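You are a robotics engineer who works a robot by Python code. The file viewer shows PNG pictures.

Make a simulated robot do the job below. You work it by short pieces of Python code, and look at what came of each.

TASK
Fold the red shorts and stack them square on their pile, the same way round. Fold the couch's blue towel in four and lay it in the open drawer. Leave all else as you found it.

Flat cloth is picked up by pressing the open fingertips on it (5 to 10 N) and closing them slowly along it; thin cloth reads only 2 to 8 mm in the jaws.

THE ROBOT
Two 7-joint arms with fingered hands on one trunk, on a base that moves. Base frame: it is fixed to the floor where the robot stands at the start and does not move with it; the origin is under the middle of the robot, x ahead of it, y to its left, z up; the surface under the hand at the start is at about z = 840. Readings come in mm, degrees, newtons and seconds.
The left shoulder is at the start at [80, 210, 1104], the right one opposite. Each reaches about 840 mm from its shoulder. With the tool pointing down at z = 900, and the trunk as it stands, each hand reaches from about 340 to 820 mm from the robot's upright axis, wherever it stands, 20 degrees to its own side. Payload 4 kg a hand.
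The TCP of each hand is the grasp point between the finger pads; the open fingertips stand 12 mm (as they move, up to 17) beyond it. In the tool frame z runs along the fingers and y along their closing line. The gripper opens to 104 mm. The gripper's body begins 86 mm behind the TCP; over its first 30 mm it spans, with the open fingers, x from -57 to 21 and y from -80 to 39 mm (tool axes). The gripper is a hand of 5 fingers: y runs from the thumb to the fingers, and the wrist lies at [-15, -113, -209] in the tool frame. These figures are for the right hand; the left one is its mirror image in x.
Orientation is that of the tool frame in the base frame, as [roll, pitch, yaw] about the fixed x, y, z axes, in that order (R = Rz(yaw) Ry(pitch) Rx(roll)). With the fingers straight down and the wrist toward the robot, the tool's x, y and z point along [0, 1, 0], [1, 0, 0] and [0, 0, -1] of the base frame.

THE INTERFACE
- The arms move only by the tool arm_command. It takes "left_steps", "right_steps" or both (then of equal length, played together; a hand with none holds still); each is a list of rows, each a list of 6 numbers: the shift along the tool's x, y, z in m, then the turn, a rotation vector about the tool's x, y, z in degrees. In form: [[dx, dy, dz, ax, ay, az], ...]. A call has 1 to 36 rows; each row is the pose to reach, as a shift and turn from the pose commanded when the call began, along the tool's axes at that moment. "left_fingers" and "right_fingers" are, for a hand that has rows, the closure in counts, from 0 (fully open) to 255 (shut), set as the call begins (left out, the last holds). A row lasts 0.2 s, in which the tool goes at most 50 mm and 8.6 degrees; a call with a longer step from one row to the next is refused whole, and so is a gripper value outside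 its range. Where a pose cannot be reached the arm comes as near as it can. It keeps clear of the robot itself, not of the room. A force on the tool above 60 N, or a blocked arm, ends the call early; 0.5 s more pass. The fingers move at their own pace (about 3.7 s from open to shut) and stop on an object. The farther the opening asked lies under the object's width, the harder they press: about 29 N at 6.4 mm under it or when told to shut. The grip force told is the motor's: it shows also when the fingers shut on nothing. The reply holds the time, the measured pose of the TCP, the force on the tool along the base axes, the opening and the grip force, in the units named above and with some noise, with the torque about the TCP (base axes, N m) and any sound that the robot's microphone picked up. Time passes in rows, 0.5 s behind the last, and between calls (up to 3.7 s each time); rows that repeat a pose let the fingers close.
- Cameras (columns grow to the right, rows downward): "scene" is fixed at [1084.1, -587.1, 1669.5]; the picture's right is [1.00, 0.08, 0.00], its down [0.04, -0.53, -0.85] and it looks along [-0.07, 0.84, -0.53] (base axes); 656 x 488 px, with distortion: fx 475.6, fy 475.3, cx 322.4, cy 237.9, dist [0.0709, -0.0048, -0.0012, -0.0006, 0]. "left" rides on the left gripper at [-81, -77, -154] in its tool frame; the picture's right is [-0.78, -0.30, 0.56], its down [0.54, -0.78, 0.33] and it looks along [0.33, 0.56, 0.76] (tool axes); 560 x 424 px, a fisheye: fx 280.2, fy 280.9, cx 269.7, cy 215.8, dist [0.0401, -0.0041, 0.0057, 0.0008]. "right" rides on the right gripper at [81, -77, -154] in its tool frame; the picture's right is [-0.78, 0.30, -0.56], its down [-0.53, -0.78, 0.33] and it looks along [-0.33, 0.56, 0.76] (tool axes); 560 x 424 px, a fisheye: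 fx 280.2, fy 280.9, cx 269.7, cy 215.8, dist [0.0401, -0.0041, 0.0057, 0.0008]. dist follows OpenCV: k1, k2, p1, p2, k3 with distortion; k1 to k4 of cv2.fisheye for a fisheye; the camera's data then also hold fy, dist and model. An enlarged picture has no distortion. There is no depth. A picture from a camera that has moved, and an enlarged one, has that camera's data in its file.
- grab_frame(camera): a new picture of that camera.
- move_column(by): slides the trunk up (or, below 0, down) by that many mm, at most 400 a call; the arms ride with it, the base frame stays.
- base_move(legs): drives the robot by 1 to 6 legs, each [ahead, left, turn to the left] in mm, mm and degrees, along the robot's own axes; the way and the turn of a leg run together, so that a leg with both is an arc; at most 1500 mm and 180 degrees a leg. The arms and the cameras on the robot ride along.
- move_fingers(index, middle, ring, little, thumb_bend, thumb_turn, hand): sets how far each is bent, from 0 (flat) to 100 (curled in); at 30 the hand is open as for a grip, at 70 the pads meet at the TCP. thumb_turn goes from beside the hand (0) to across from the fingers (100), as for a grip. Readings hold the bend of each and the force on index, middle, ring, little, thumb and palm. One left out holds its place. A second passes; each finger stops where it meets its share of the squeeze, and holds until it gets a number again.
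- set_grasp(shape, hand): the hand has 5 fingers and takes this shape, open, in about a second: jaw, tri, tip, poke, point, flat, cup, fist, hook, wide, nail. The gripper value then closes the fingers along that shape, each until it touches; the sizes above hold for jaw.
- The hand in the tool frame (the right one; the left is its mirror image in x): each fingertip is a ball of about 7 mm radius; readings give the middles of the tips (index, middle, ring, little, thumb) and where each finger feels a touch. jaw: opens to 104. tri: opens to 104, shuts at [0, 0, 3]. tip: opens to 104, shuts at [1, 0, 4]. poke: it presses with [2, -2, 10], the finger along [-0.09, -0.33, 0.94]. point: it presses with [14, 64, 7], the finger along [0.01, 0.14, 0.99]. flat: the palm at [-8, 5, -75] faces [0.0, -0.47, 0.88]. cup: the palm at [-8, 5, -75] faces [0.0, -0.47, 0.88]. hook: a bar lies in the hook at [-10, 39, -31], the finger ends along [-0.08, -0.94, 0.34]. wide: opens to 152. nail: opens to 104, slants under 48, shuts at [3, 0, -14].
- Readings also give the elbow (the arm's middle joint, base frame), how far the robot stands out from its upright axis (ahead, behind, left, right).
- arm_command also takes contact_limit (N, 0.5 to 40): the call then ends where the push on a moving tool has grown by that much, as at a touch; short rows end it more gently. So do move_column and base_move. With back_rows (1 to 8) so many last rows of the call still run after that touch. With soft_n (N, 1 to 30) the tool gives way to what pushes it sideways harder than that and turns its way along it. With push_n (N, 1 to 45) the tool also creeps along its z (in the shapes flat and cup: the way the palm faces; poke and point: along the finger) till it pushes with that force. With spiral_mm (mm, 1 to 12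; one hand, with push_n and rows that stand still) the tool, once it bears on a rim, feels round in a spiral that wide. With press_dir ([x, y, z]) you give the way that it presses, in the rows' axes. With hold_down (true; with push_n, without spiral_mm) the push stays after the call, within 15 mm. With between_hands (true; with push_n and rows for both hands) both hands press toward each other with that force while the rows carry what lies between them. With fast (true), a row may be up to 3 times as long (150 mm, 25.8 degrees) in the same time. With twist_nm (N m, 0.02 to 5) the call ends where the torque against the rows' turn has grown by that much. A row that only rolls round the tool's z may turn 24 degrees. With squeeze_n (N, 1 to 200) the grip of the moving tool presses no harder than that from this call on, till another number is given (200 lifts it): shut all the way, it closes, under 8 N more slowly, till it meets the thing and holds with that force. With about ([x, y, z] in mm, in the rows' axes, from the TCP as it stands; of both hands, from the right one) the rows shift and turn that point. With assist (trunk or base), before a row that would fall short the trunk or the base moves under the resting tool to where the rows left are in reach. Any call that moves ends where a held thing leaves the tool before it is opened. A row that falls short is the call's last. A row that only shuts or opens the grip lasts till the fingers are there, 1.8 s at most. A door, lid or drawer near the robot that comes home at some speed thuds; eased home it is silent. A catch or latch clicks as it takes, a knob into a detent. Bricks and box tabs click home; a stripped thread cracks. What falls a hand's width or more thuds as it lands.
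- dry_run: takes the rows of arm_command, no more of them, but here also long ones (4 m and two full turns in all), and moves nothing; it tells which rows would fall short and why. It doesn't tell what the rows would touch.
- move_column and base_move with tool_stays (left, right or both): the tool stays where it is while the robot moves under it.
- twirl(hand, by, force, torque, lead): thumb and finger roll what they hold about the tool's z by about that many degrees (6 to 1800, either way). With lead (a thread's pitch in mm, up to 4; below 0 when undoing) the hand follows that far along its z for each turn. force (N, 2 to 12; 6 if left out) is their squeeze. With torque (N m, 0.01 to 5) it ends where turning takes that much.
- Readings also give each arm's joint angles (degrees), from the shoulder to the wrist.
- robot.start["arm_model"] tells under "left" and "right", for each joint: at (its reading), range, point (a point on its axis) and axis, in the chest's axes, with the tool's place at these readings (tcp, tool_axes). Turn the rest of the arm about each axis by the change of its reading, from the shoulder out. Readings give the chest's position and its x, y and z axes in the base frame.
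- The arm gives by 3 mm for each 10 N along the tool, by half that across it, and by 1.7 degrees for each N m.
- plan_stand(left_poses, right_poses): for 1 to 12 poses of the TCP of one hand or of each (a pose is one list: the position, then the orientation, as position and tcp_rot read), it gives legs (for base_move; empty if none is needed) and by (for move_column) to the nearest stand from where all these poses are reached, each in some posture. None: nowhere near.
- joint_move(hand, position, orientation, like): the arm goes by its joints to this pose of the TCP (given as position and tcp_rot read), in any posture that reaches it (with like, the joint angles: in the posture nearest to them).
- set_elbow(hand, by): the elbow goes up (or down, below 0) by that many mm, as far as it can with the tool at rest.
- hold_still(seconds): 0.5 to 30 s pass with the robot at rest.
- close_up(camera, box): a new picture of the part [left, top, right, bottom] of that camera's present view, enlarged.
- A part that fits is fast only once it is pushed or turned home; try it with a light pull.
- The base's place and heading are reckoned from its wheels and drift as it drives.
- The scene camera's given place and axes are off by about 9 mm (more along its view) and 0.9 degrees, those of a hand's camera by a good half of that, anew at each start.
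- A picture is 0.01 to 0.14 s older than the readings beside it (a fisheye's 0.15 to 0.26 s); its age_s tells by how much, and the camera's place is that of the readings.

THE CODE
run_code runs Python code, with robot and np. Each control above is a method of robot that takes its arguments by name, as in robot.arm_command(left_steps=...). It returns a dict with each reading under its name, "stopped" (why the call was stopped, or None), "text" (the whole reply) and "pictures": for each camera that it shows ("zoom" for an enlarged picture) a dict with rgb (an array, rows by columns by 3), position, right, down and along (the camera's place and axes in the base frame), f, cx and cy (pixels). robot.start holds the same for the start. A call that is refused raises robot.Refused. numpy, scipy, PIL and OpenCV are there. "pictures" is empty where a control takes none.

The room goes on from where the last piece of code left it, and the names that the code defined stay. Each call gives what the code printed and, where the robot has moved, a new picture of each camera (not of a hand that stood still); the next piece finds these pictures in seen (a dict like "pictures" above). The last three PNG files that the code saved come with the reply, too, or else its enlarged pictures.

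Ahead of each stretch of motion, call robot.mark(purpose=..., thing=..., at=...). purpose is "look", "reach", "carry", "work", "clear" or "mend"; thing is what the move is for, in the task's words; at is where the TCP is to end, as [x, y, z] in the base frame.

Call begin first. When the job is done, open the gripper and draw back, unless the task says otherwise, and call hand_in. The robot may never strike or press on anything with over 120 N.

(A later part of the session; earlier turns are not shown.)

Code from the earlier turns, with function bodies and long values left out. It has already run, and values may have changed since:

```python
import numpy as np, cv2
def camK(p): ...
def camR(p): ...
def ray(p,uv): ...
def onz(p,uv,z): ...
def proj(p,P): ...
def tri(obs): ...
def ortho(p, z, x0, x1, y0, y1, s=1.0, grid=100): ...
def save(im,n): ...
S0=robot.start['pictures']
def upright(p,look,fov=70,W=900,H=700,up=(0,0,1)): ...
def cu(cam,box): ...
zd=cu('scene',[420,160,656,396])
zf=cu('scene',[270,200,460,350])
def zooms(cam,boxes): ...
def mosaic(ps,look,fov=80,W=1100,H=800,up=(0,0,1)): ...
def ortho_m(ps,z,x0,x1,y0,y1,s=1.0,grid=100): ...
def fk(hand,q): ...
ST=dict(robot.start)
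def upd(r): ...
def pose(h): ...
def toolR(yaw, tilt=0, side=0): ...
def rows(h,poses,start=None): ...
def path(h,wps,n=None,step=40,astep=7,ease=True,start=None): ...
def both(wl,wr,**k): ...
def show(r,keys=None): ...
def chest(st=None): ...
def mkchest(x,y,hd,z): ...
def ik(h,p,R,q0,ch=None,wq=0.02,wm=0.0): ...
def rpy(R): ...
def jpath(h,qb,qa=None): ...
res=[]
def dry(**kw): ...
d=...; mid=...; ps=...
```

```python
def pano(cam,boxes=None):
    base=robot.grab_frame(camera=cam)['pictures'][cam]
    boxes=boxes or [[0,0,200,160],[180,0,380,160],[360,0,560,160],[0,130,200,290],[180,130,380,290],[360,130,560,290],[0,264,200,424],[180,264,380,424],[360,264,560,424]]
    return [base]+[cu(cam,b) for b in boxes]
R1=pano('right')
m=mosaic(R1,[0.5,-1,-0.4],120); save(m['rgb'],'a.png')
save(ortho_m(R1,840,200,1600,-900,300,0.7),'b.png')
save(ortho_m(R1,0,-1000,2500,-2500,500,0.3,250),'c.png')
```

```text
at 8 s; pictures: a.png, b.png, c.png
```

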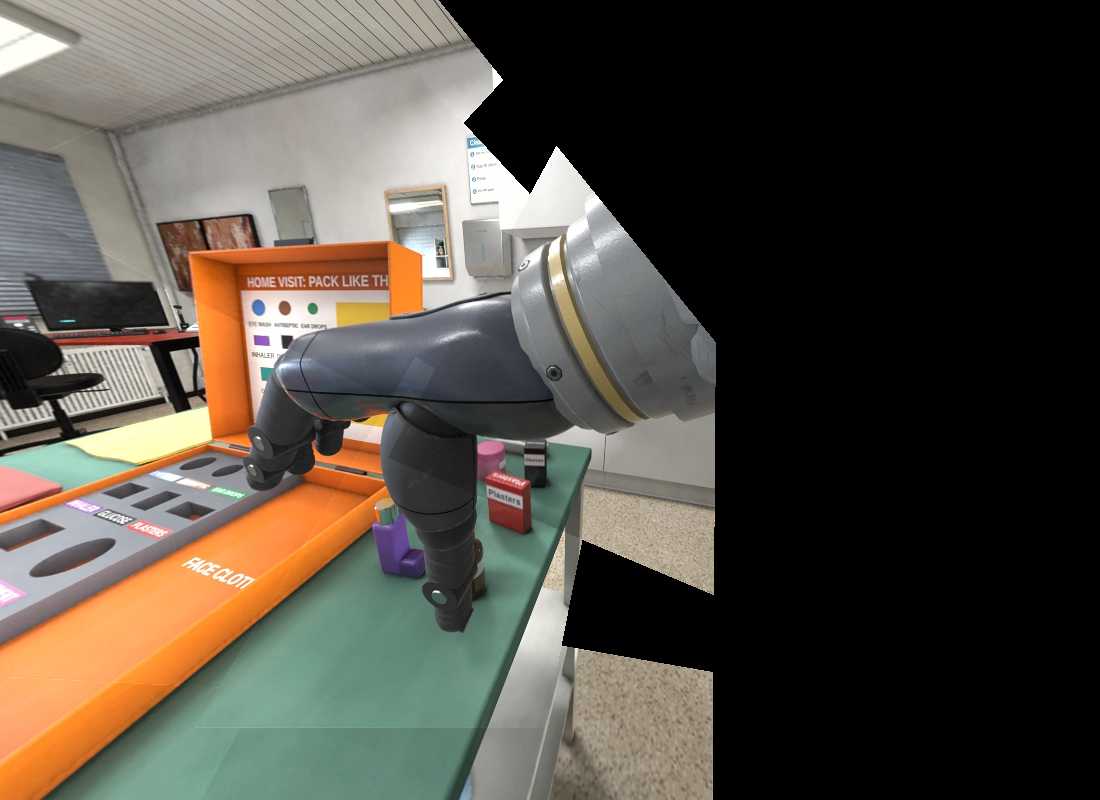

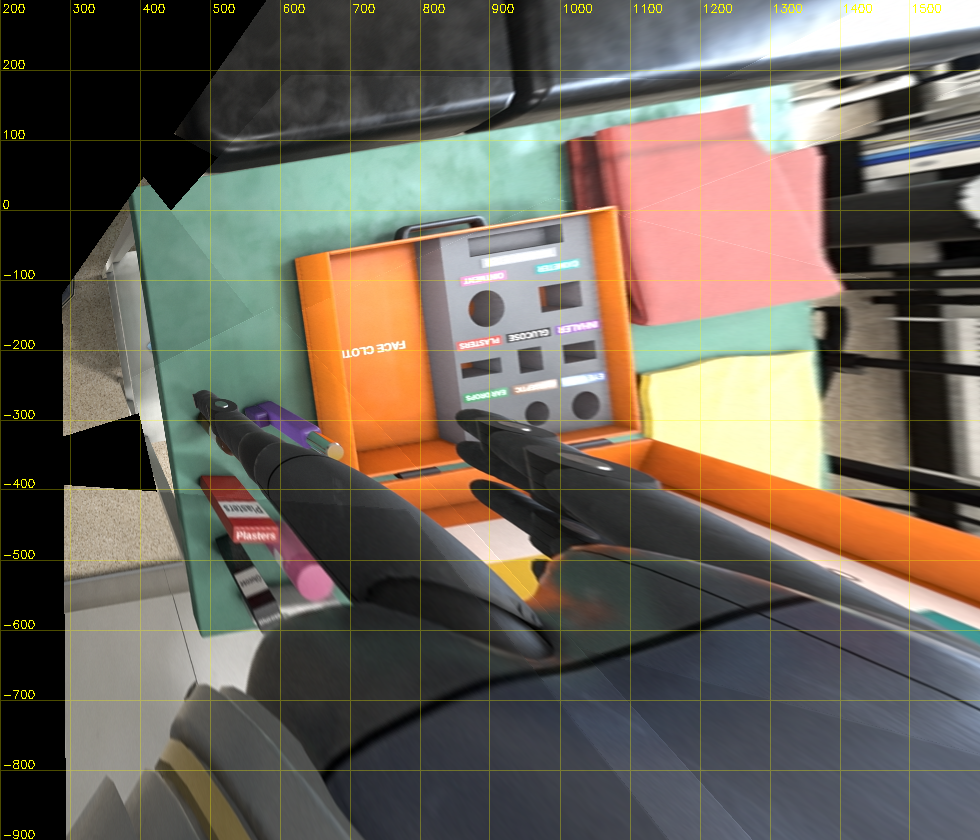

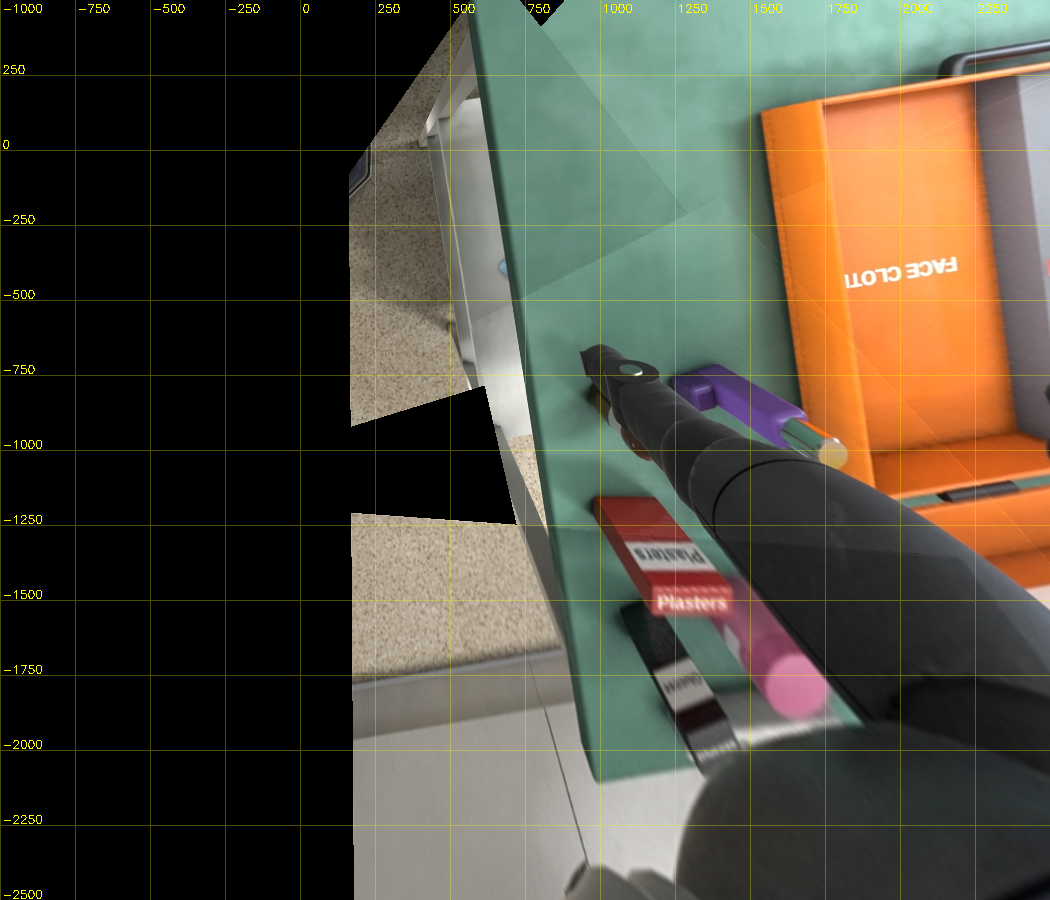

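```python
TH=np.radians(9.0)
def uv2xy(u,v): return np.array([u*np.cos(TH)-v*np.sin(TH),u*np.sin(TH)+v*np.cos(TH)])
def xy2uv(P):
    P=np.array(P,float); Q=P.copy()
    Q[...,0]=P[...,0]*np.cos(TH)+P[...,1]*np.sin(TH); Q[...,1]=-P[...,0]*np.sin(TH)+P[...,1]*np.cos(TH); return Q
def W(u,v,z): return np.r_[uv2xy(u,v),z]
def legs_to(stands):
    x,y,h=ST['robot x, y, heading']; out=[]
    for (u,v,hr) in stands:
        X,Y=uv2xy(u,v); H=hr+np.degrees(TH)
        d=(H-h+180)%360-180; a=np.radians(d); hh=np.radians(h)
        loc=np.array([[np.cos(hh),np.sin(hh)],[-np.sin(hh),np.cos(hh)]])@np.array([X-x,Y-y])
        if abs(a)>1e-6:
            V=np.array([[np.sin(a),-(1-np.cos(a))],[1-np.cos(a),np.sin(a)]])/a; loc=np.linalg.solve(V,loc)
        out.append([float(loc[0]),float(loc[1]),float(d)]); x,y,h=X,Y,H
    return out
def where():
    x,y,h=ST['robot x, y, heading']; print('robot uv',xy2uv([x,y]).round(),round(h-np.degrees(TH),1),'chest z',ST['chest position'][2])
    for hd in('left','right'): print(' ',hd,xy2uv(ST[hd+'_position']).round(1),ST[hd+'_tcp_rot'],'F',ST[hd+'_contact_force'],'w',ST[hd+'_width'],'elbow',xy2uv(ST[hd+'_elbow']).round(),'q',ST[hd+'_joint angles'])
L=legs_to([(-70,-1100,0)]); print(L)
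robot.mark(purpose='reach',thing='red shorts',at=[float(a) for a in W(400,-1300,1000)])
r=upd(robot.base_move(legs=L)); print(r['stopped']); where()
```

```text
[[13.961217236558749, -1103.5725484725028, 9.099999999999994]]
None
robot uv [  -93. -1100.] -3.1 chest z 1104.4
  left [ 340.2 -854.2  999.6] [120.1, 0.0, 90.8] F [-0.4, -0.3, -1.0] w 103.6 elbow [   35. -1052.   851.] q [-67.6, 30.1, 125.0, 139.3, 64.0, -78.2, -62.9]
  right [  364.5 -1326.2  1000. ] [155.1, 0.0, 100.7] F [-0.4, -0.9, 0.6] w 103.6 elbow [   26. -1609.  1140.] q [73.2, 97.4, -81.3, 132.7, 44.8, -60.6, 70.7]
at 14 s; pictures: scene, right, left
```

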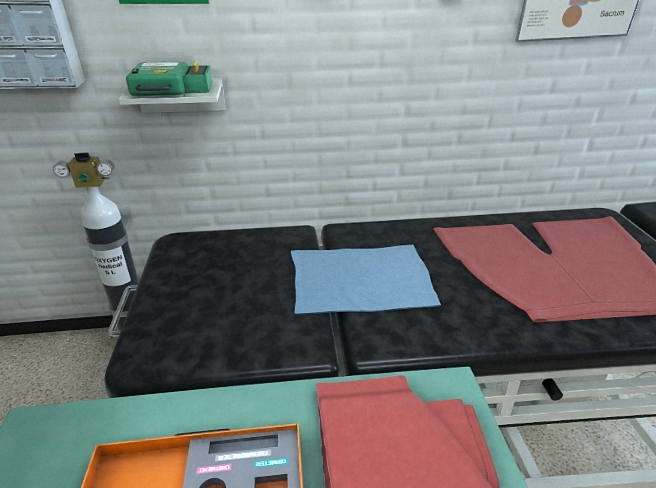

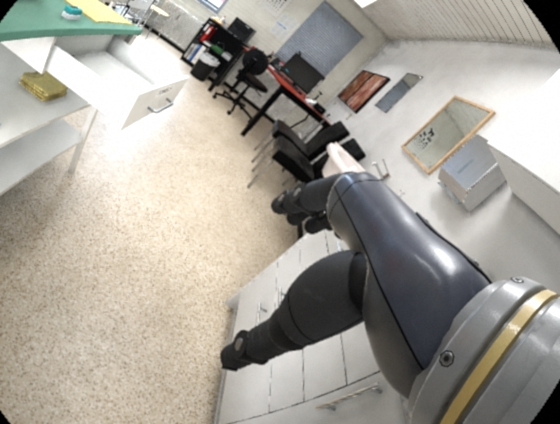

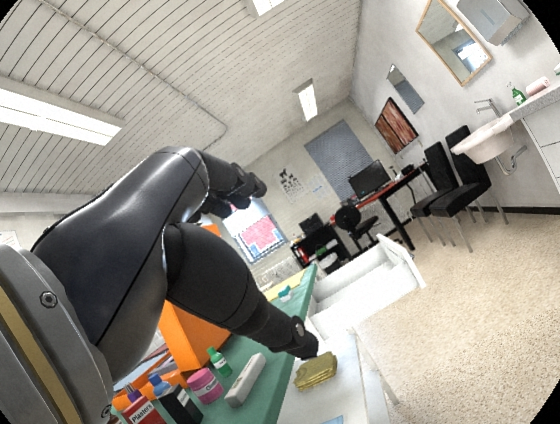

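```python
R2=pano('right'); L2=pano('left')
a9=np.array([np.cos(TH),np.sin(TH),0])
mR=mosaic(R2,a9+[0,0,-0.4],100); mL=mosaic(L2,a9+[0,0,-0.35],100)
save(mR['rgb'],'a.png'); save(mL['rgb'],'b.png')
def ortho_uv(ps,z,u0,u1,v0,v1,s=1.0,grid=100,off=(0,0)):
    us=np.arange(u0,u1,1/s); vs=np.arange(v1,v0,-1/s)
    U,V=np.meshgrid(us,vs); im=np.zeros(U.shape+(3,),np.uint8)
    X,Y=uv2xy(U+off[0],V+off[1])
    for p in ps:
        uv=proj(p,np.c_[X.ravel(),Y.ravel(),np.full(X.size,z)]).astype(np.float32)
        h,w=p['rgb'].shape[:2]
        ok=((uv[:,0]>=0)&(uv[:,0]<=w-1)&(uv[:,1]>=0)&(uv[:,1]<=h-1)).reshape(X.shape)
        i=cv2.remap(p['rgb'],uv[:,0].reshape(X.shape),uv[:,1].reshape(X.shape),cv2.INTER_CUBIC)
        im[ok]=i[ok]
    if grid:
        ov=im.copy(); gu=range(int(np.ceil(u0/grid))*grid,int(u1),grid); gv=range(int(np.ceil(v0/grid))*grid,int(v1),grid)
        for x in gu: cv2.line(ov,(int((x-u0)*s),0),(int((x-u0)*s),im.shape[0]),(0,255,255),1)
        for y in gv: cv2.line(ov,(0,int((v1-y)*s)),(im.shape[1],int((v1-y)*s)),(0,255,255),1)
        im=cv2.addWeighted(ov,.3,im,.7,0)
        for x in gu: cv2.putText(im,str(x),(int((x-u0)*s)+2,12),0,.38,(0,255,255),1)
        for y in gv: cv2.putText(im,str(y),(2,int((v1-y)*s)-2),0,.38,(0,255,255),1)
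    return im
save(ortho_uv(R2,0,0,3500,-2400,300,0.33,250),'c.png')
```

```text
at 14 s; pictures: a.png, b.png, c.png
```

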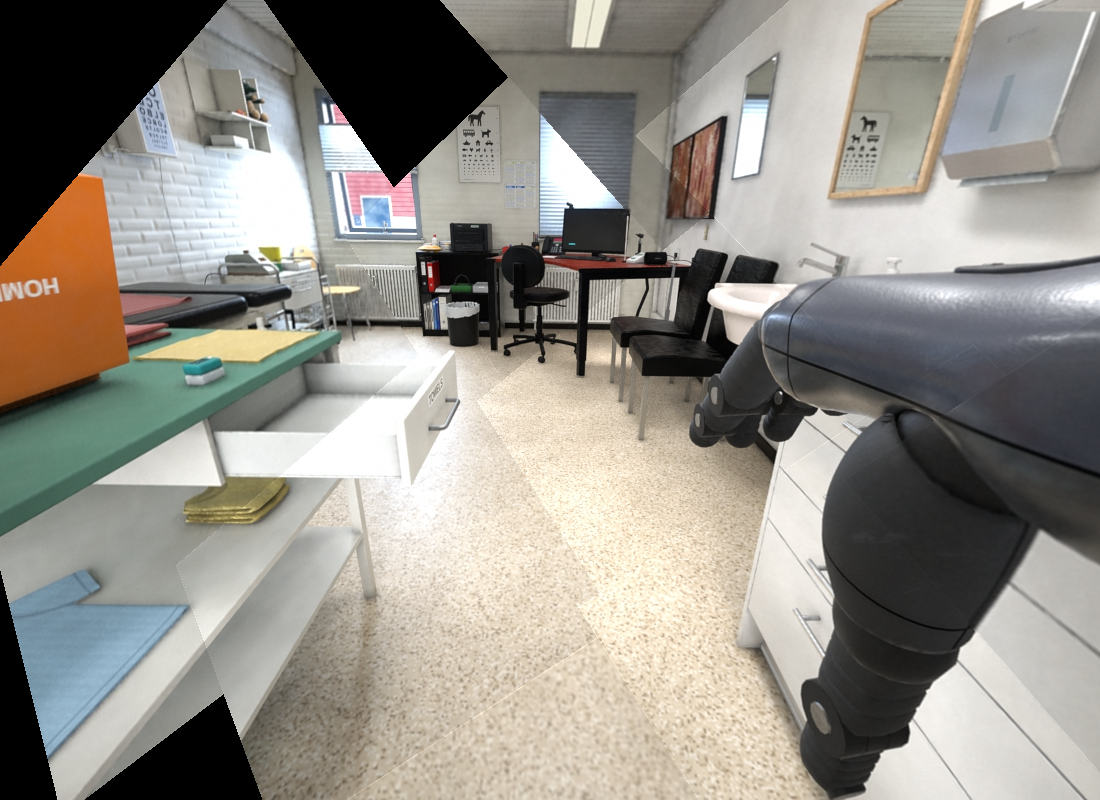

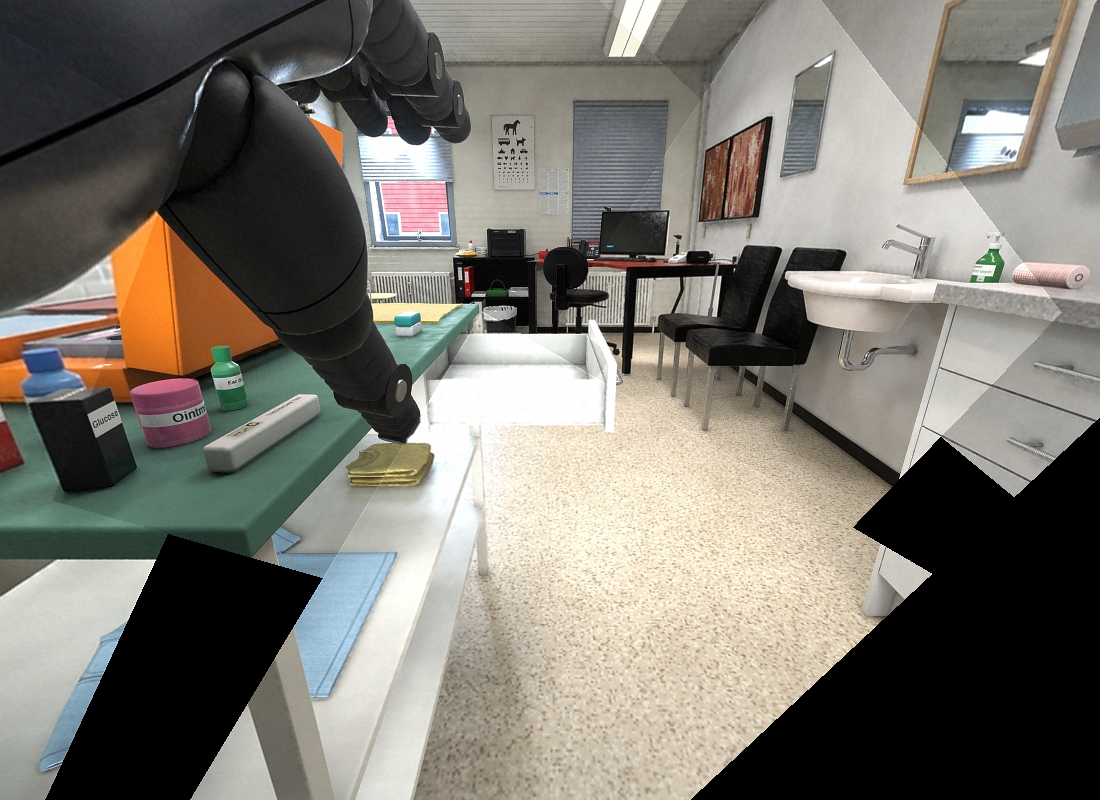

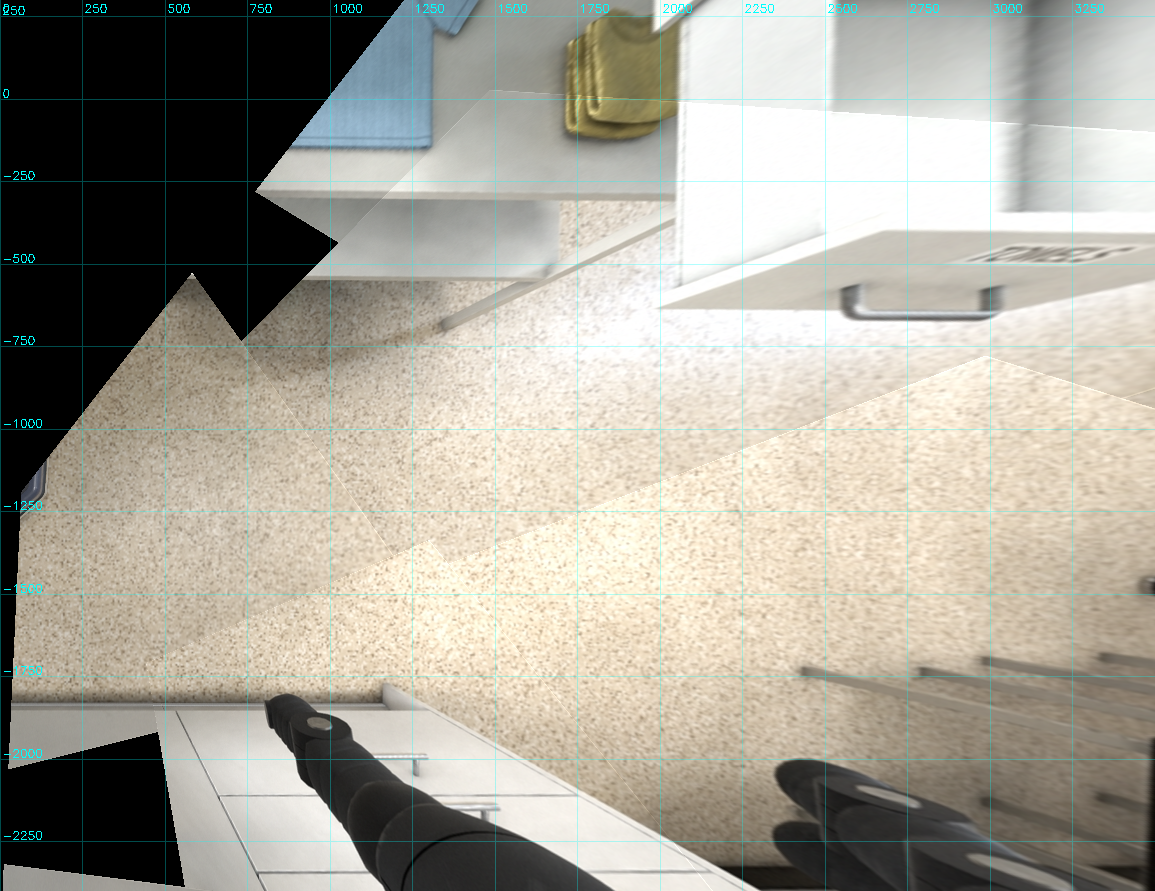

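```python
def T(name,obs):
    X,e=tri(obs); print(name,xy2uv(X).round(),e); return X
T('front near top',[(mR,(411,402)),(mL,(615,360))])
T('front near bottom',[(mR,(411,484)),(mL,(613,432))])
T('front far top',[(mR,(455,352)),(mL,(596,320))])
T('handle far',[(mR,(458,401)),(mL,(621,378))])
T('table far corner',[(mR,(340,333)),(mL,(479,305))])
T('table leg foot',[(mR,(370,597)),(mL,(485,575))])
T('cabinet foot',[(mR,(739,645)),(mL,(864,614))])
T('sink tip',[(mR,(709,292)),(mL,(786,275))])
T('chair foot',[(mR,(641,438)),(mL,(705,431))])
T('oximeter',[(mR,(203,362)),(mL,(407,315))])
T('drawer far side top front',[(mR,(432,365)),(mL,(586,335))])
T('drawer far side bottom front',[(mR,(412,396)),(mL,(585,365))])
print(xy2uv(onz(mL,[(250,528),(479,305)],840)).round(), xy2uv(onz(mR,[(340,333),(0,497)],840)).round())
print(xy2uv(onz(mL,[(938,283),(1100,300)],900)).round())
```

```text
front near top [  935. -1021.   816.] [5.0, 5.0]
front near bottom [  887. -1018.   695.] [1.3, 1.3]
front far top [ 1277. -1024.   817.] [7.2, 7.2]
handle far [ 1119. -1060.   736.] [12.2, 12.2]
table far corner [1342. -732.  845.] [5.8, 5.8]
table leg foot [1276. -718.   66.] [2.9, 2.9]
cabinet foot [ 1113. -1739.    73.] [7.6, 7.6]
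sink tip [ 2029. -1849.   855.] [22.6, 22.6]
chair foot [ 2320. -1704.    76.] [10.9, 10.9]
oximeter [ 983. -656.  878.] [3.0, 3.0]
drawer far side top front [1194. -991.  804.] [0.3, 0.3]
drawer far side bottom front [1073. -979.  772.] [6.3, 6.3]
[[ 403. -723.  840.]
 [1422. -718.  840.]] [[1341. -734.  840.]
 [ 630. -686.  840.]]
[[ 1399. -1925.   900.]
 [ 1046. -1952.   900.]]
at 14 s; pictures: none, as the robot has not moved
```

```python
L=legs_to([(430,-1340,0)]); print(L)
robot.mark(purpose='reach',thing='red shorts',at=[float(a) for a in W(900,-1540,1000)])
r=upd(robot.base_move(legs=L)); print(r['stopped']); where()
R3=pano('right'); L3=pano('left')
mR3=mosaic(R3,a9+[0,0,-0.5],110); mL3=mosaic(L3,a9+[0,0,-0.45],110)
save(mR3['rgb'],'a.png'); save(mL3['rgb'],'b.png'); save(ortho_uv(R3,0,300,3000,-2400,-300,0.4,250),'c.png')
```

```text
[[529.2230093631971, -226.28431262692547, 3.0999999999999943]]
None
robot uv [  436. -1346.] -0.8 chest z 1104.4
  left [  859.5 -1080.9  1000.5] [120.0, -0.1, 93.0] F [-1.1, 0.8, -1.6] w 103.6 elbow [  564. -1290.   851.] q [-67.6, 30.1, 125.1, 139.4, 64.1, -78.3, -62.9]
  right [  901.5 -1551.7  1000.8] [155.1, 0.0, 102.8] F [1.1, -0.1, 0.8] w 103.6 elbow [  574. -1847.  1140.] q [73.4, 97.4, -81.3, 132.9, 44.9, -60.6, 70.7]
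at 17 s; pictures: scene, right, left, a.png, b.png, c.png
```

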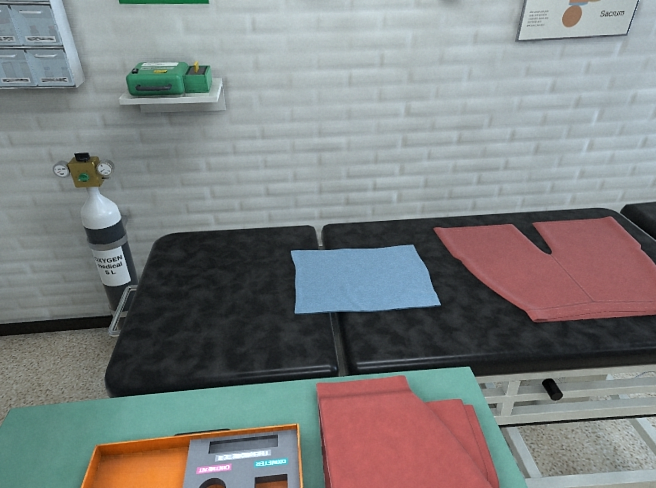

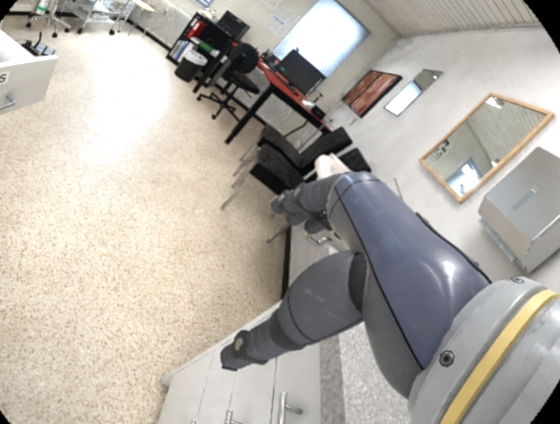

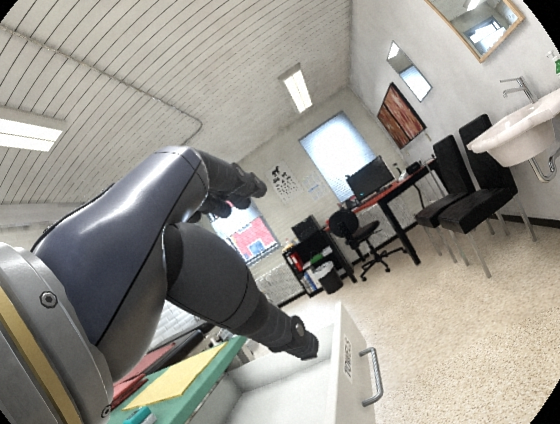

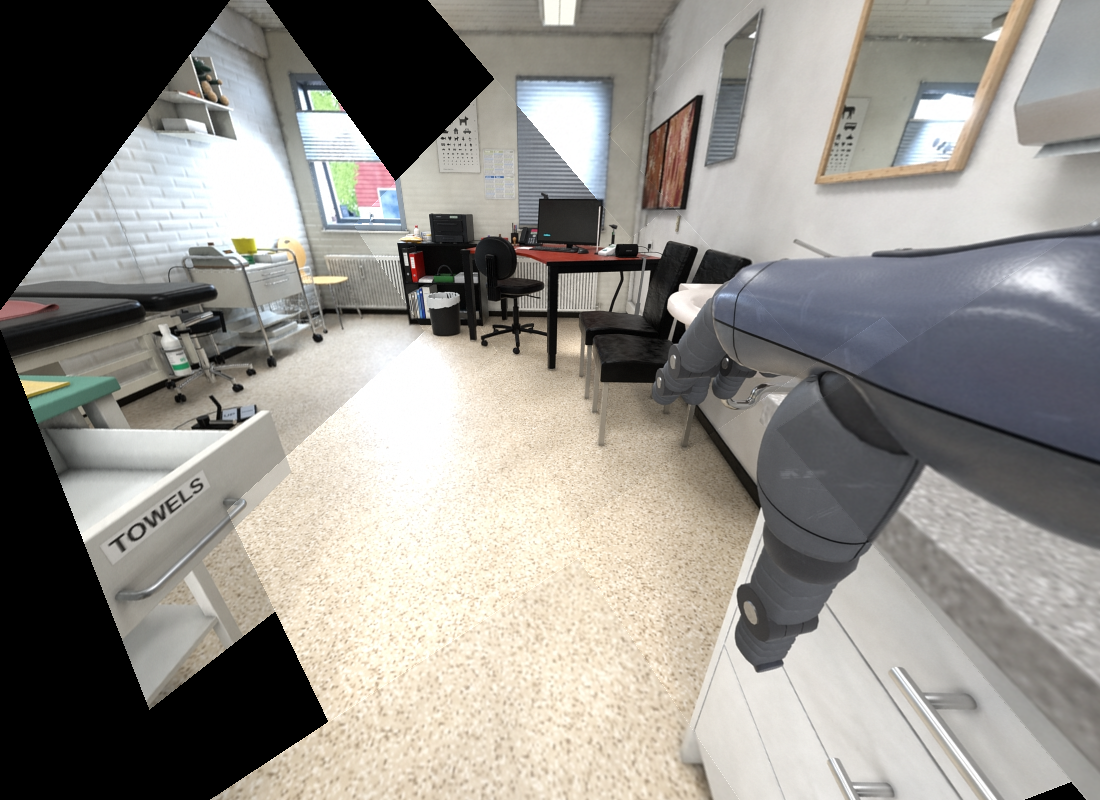

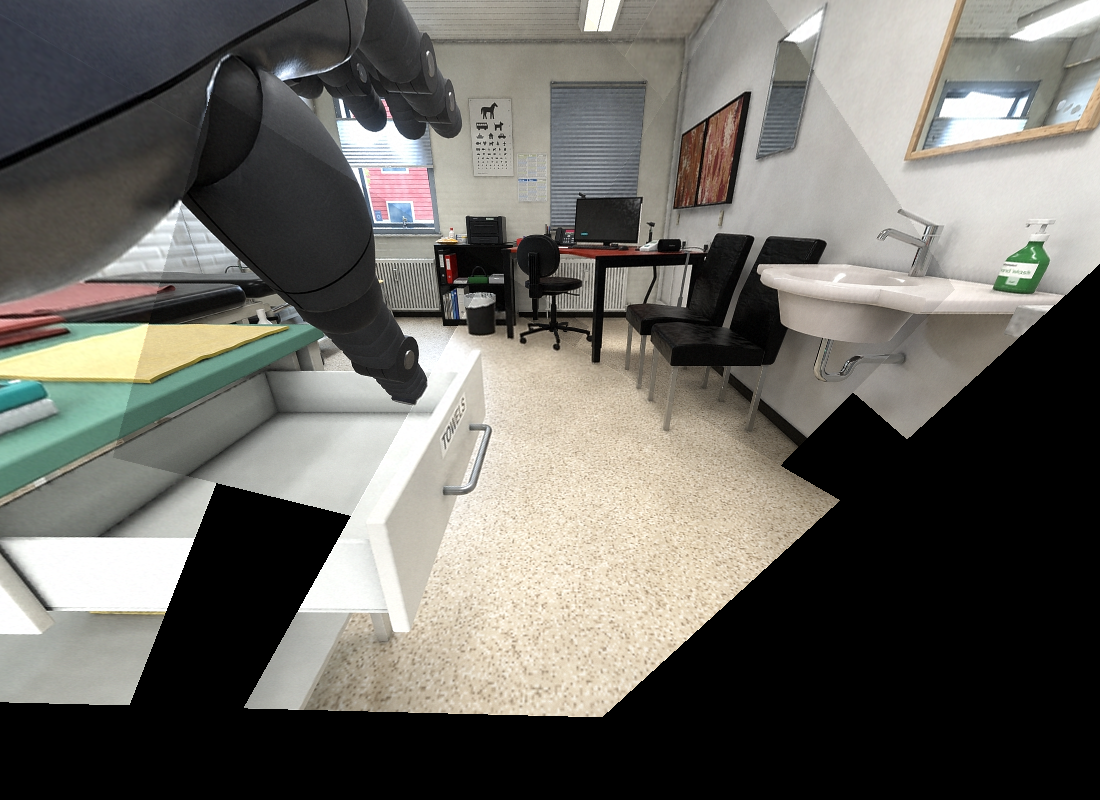

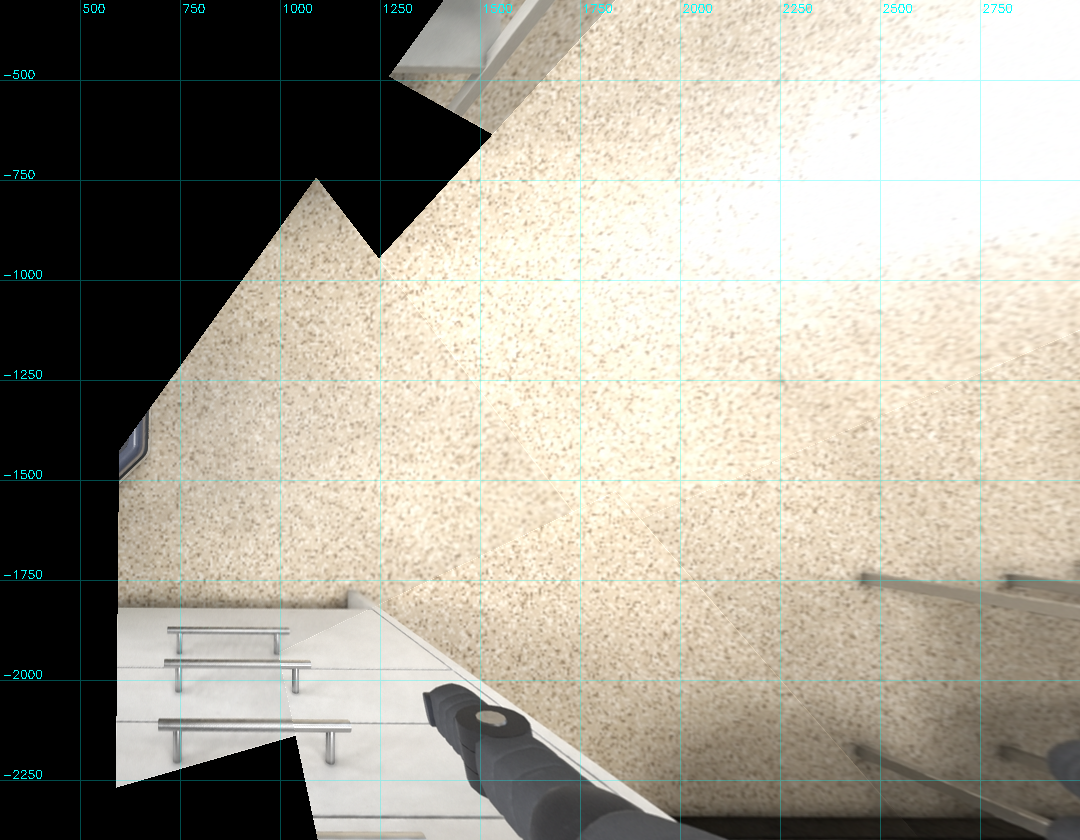

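```python
print('pedal',xy2uv(onz(mR3,[(195,424),(255,418),(255,407),(215,412)],20)).round())
T('front far top',[(mR3,(268,411)),(mL3,(478,350))])
T('handle far',[(mR3,(241,502)),(mL3,(488,429))])
T('handle near',[(mR3,(147,596)),(mL3,(468,491))])
T('table far corner',[(mR3,(116,378)),(mL3,(322,326))])
print('drawer front top',xy2uv(onz(mL3,[(367,523),(384,525),(478,350),(469,349)],815)).round())
print('side top',xy2uv(onz(mL3,[(0,538),(370,541),(265,372),(457,372)],800)).round())
L=legs_to([(1480,-1345,0),(1830,-680,90)]); print(L)
robot.mark(purpose='reach',thing='red shorts',at=[float(a) for a in W(2030,-210,1000)])
r=upd(robot.base_move(legs=L)); print(r['stopped']); where()
```

```text
pedal [[2637.  515.   20.]
 [2706.  225.   20.]
 [2843.  319.   20.]
 [2779.  513.   20.]]
front far top [ 1313. -1021.   816.] [3.1, 3.1]
handle far [ 1175. -1052.   742.] [1.2, 1.2]
handle near [ 1035. -1050.   738.] [0.2, 0.2]
table far corner [1376. -727.  845.] [0.7, 0.7]
drawer front top [[  897. -1011.   815.]
 [  895. -1024.   815.]
 [ 1326. -1018.   815.]
 [ 1332. -1001.   815.]]
side top [[  898.  -735.   800.]
 [  895. -1011.   800.]
 [ 1256.  -690.   800.]
 [ 1256.  -995.   800.]]
[[1043.8517623203088, 8.182796300825022, 0.8000000000000114], [797.1791358484099, 247.40042147019633, 90.0]]
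None
robot uv [1891. -716.] 86.0 chest z 1104.4
  left [1649.7 -279.5 1000.6] [120.1, -0.2, -179.9] F [-0.1, -0.3, -1.5] w 103.6 elbow [1843. -586.  851.] q [-67.6, 30.1, 125.0, 139.4, 64.0, -78.3, -62.9]
  right [2122.  -261.6 1000.5] [155.1, -0.1, -170.1] F [-0.6, 1.1, -0.5] w 103.6 elbow [2399. -604. 1140.] q [73.4, 97.4, -81.3, 132.9, 44.9, -60.6, 70.7]
at 27 s; pictures: scene, right, left
```

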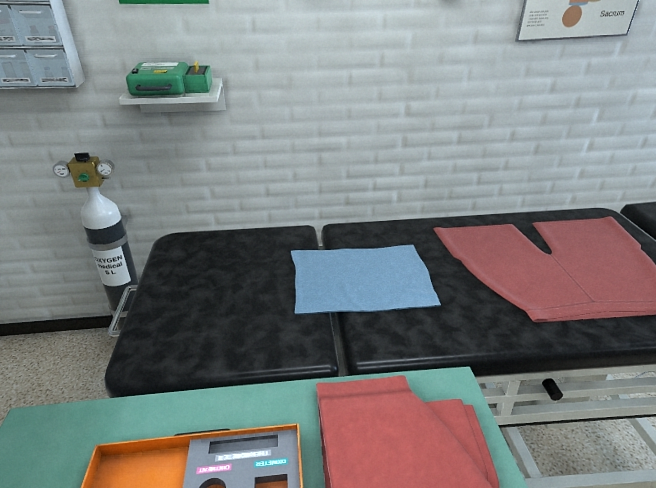

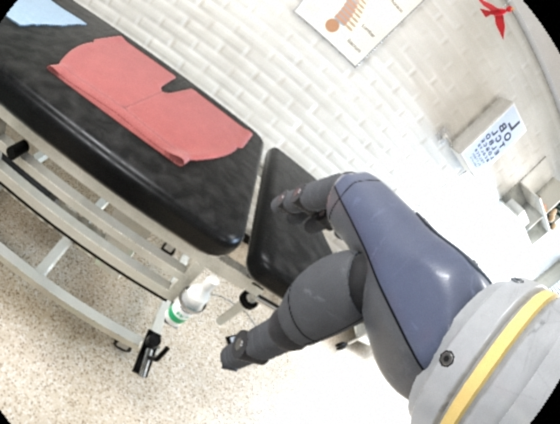

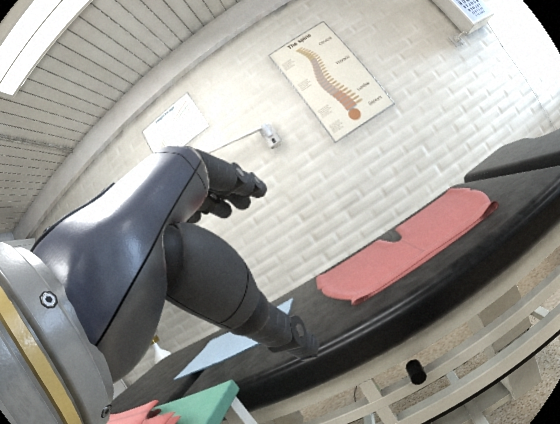

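```python
R4=pano('right'); L4=pano('left')
v9=np.array([-np.sin(TH),np.cos(TH),0])
mR4=mosaic(R4,v9-0.3*a9+[0,0,-0.7],110); mL4=mosaic(L4,v9+[0,0,-0.5],120)
save(mR4['rgb'],'a.png'); save(mL4['rgb'],'b.png'); save(ortho_uv(R4,0,1000,3200,-700,1000,0.5,100),'c.png')
```

```text
at 27 s; pictures: a.png, b.png, c.png
```

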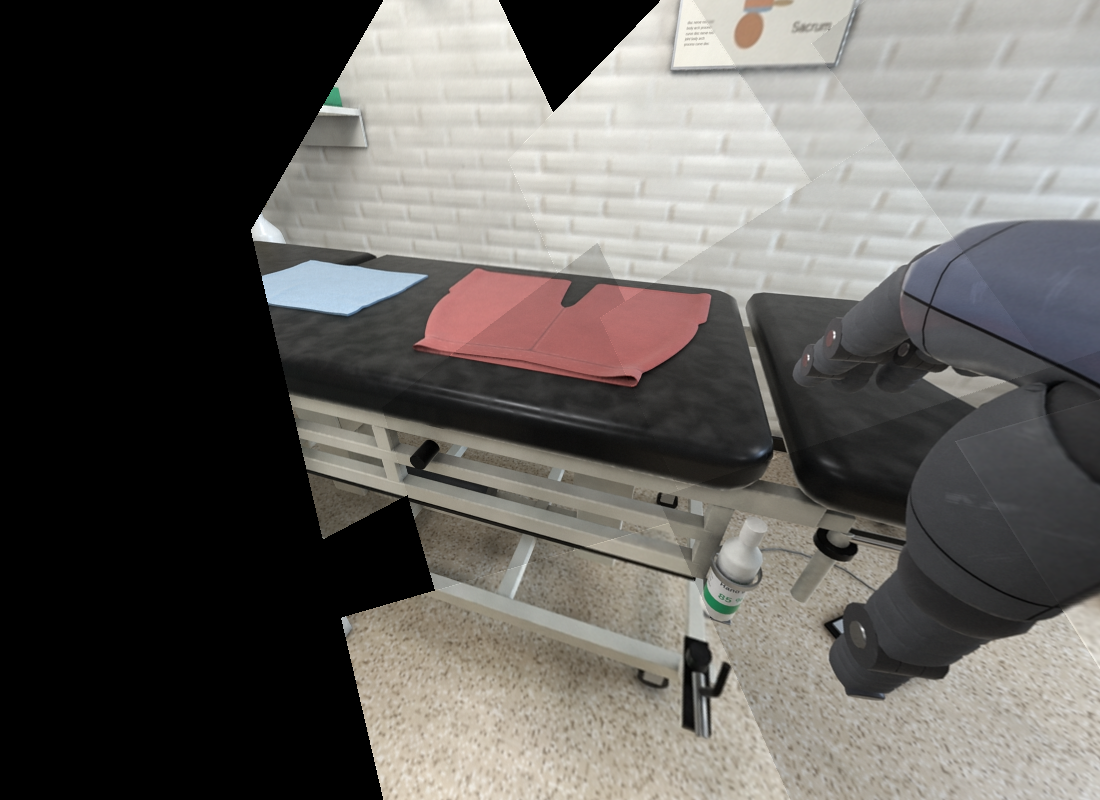

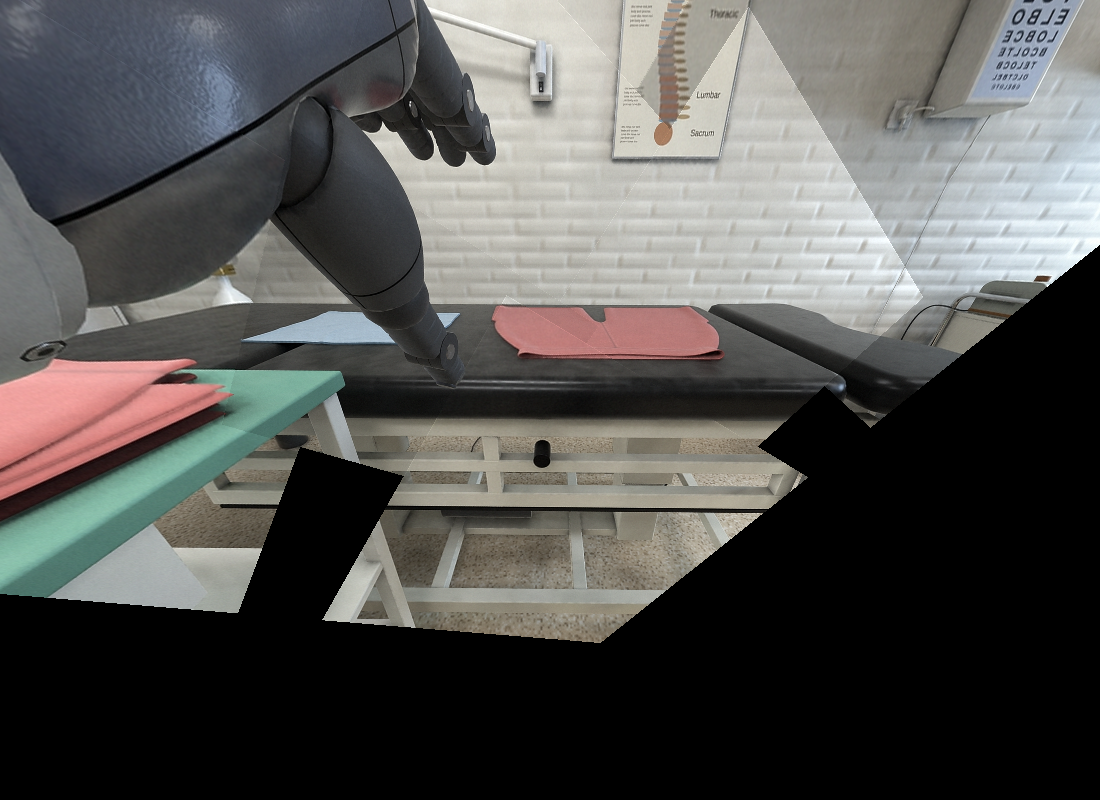

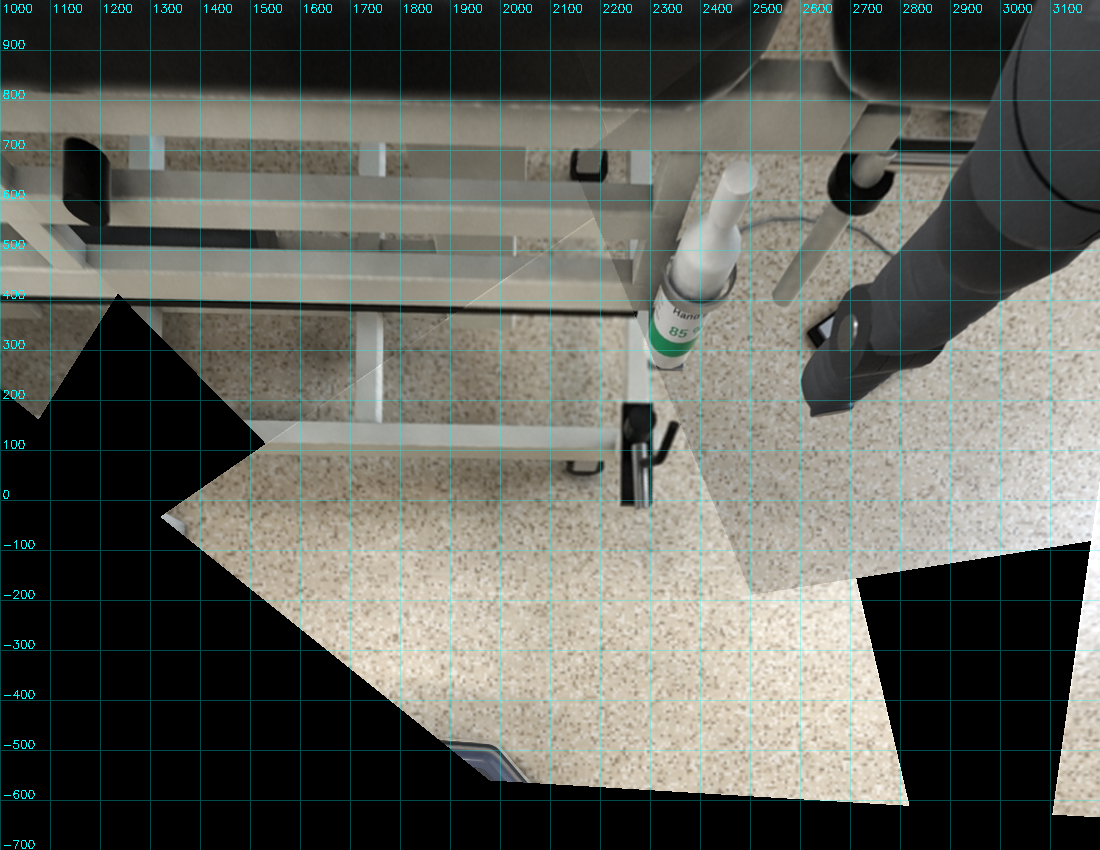

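```python
T('waist L',[(mR4,(415,349)),(mL4,(518,357))])
T('waist R',[(mR4,(636,386)),(mL4,(722,358))])
T('hem R',[(mR4,(710,294)),(mL4,(692,307))])
T('hem L',[(mR4,(474,269)),(mL4,(495,307))])
T('crotch',[(mR4,(566,306)),(mL4,(599,322))])
T('towel FR',[(mR4,(428,275)),(mL4,(459,313))])
T('lever tip',[(mR4,(417,461)),(mL4,(542,460))])
T('rail/cross',[(mR4,(508,596)),(mL4,(580,589))])
print('table corner',xy2uv(onz(mL4,[(344,373),(0,575)],840)).round())
print('rail',xy2uv(onz(mR4,[(440,585),(680,660)],110)).round())
save(ortho_uv(R4,815,1200,2400,-150,750,0.9,100),'a.png')
save(ortho_uv([S0['scene'],zd,zf],815,900,2200,-150,750,0.9,100),'b.png')
zp=cu('left',[90,360,260,424])
```

```text
waist L [1643.  116.  811.] [2.7, 2.7]
waist R [2025.  100.  813.] [3.6, 3.6]
hem R [2143.  540.  824.] [6.1, 6.1]
hem L [1527.  585.  818.] [3.5, 3.5]
crotch [1838.  405.  810.] [4.9, 4.9]
towel FR [1432.  504.  816.] [3.1, 3.1]
lever tip [1688.    0.  659.] [0.2, 0.2]
rail/cross [1786.   86.  152.] [2.8, 2.8]
table corner [[1404.  -33.  840.]
 [1388. -344.  840.]]
rail [[1588.   79.  110.]
 [2215.   77.  110.]]
at 27 s; pictures: a.png, b.png
```

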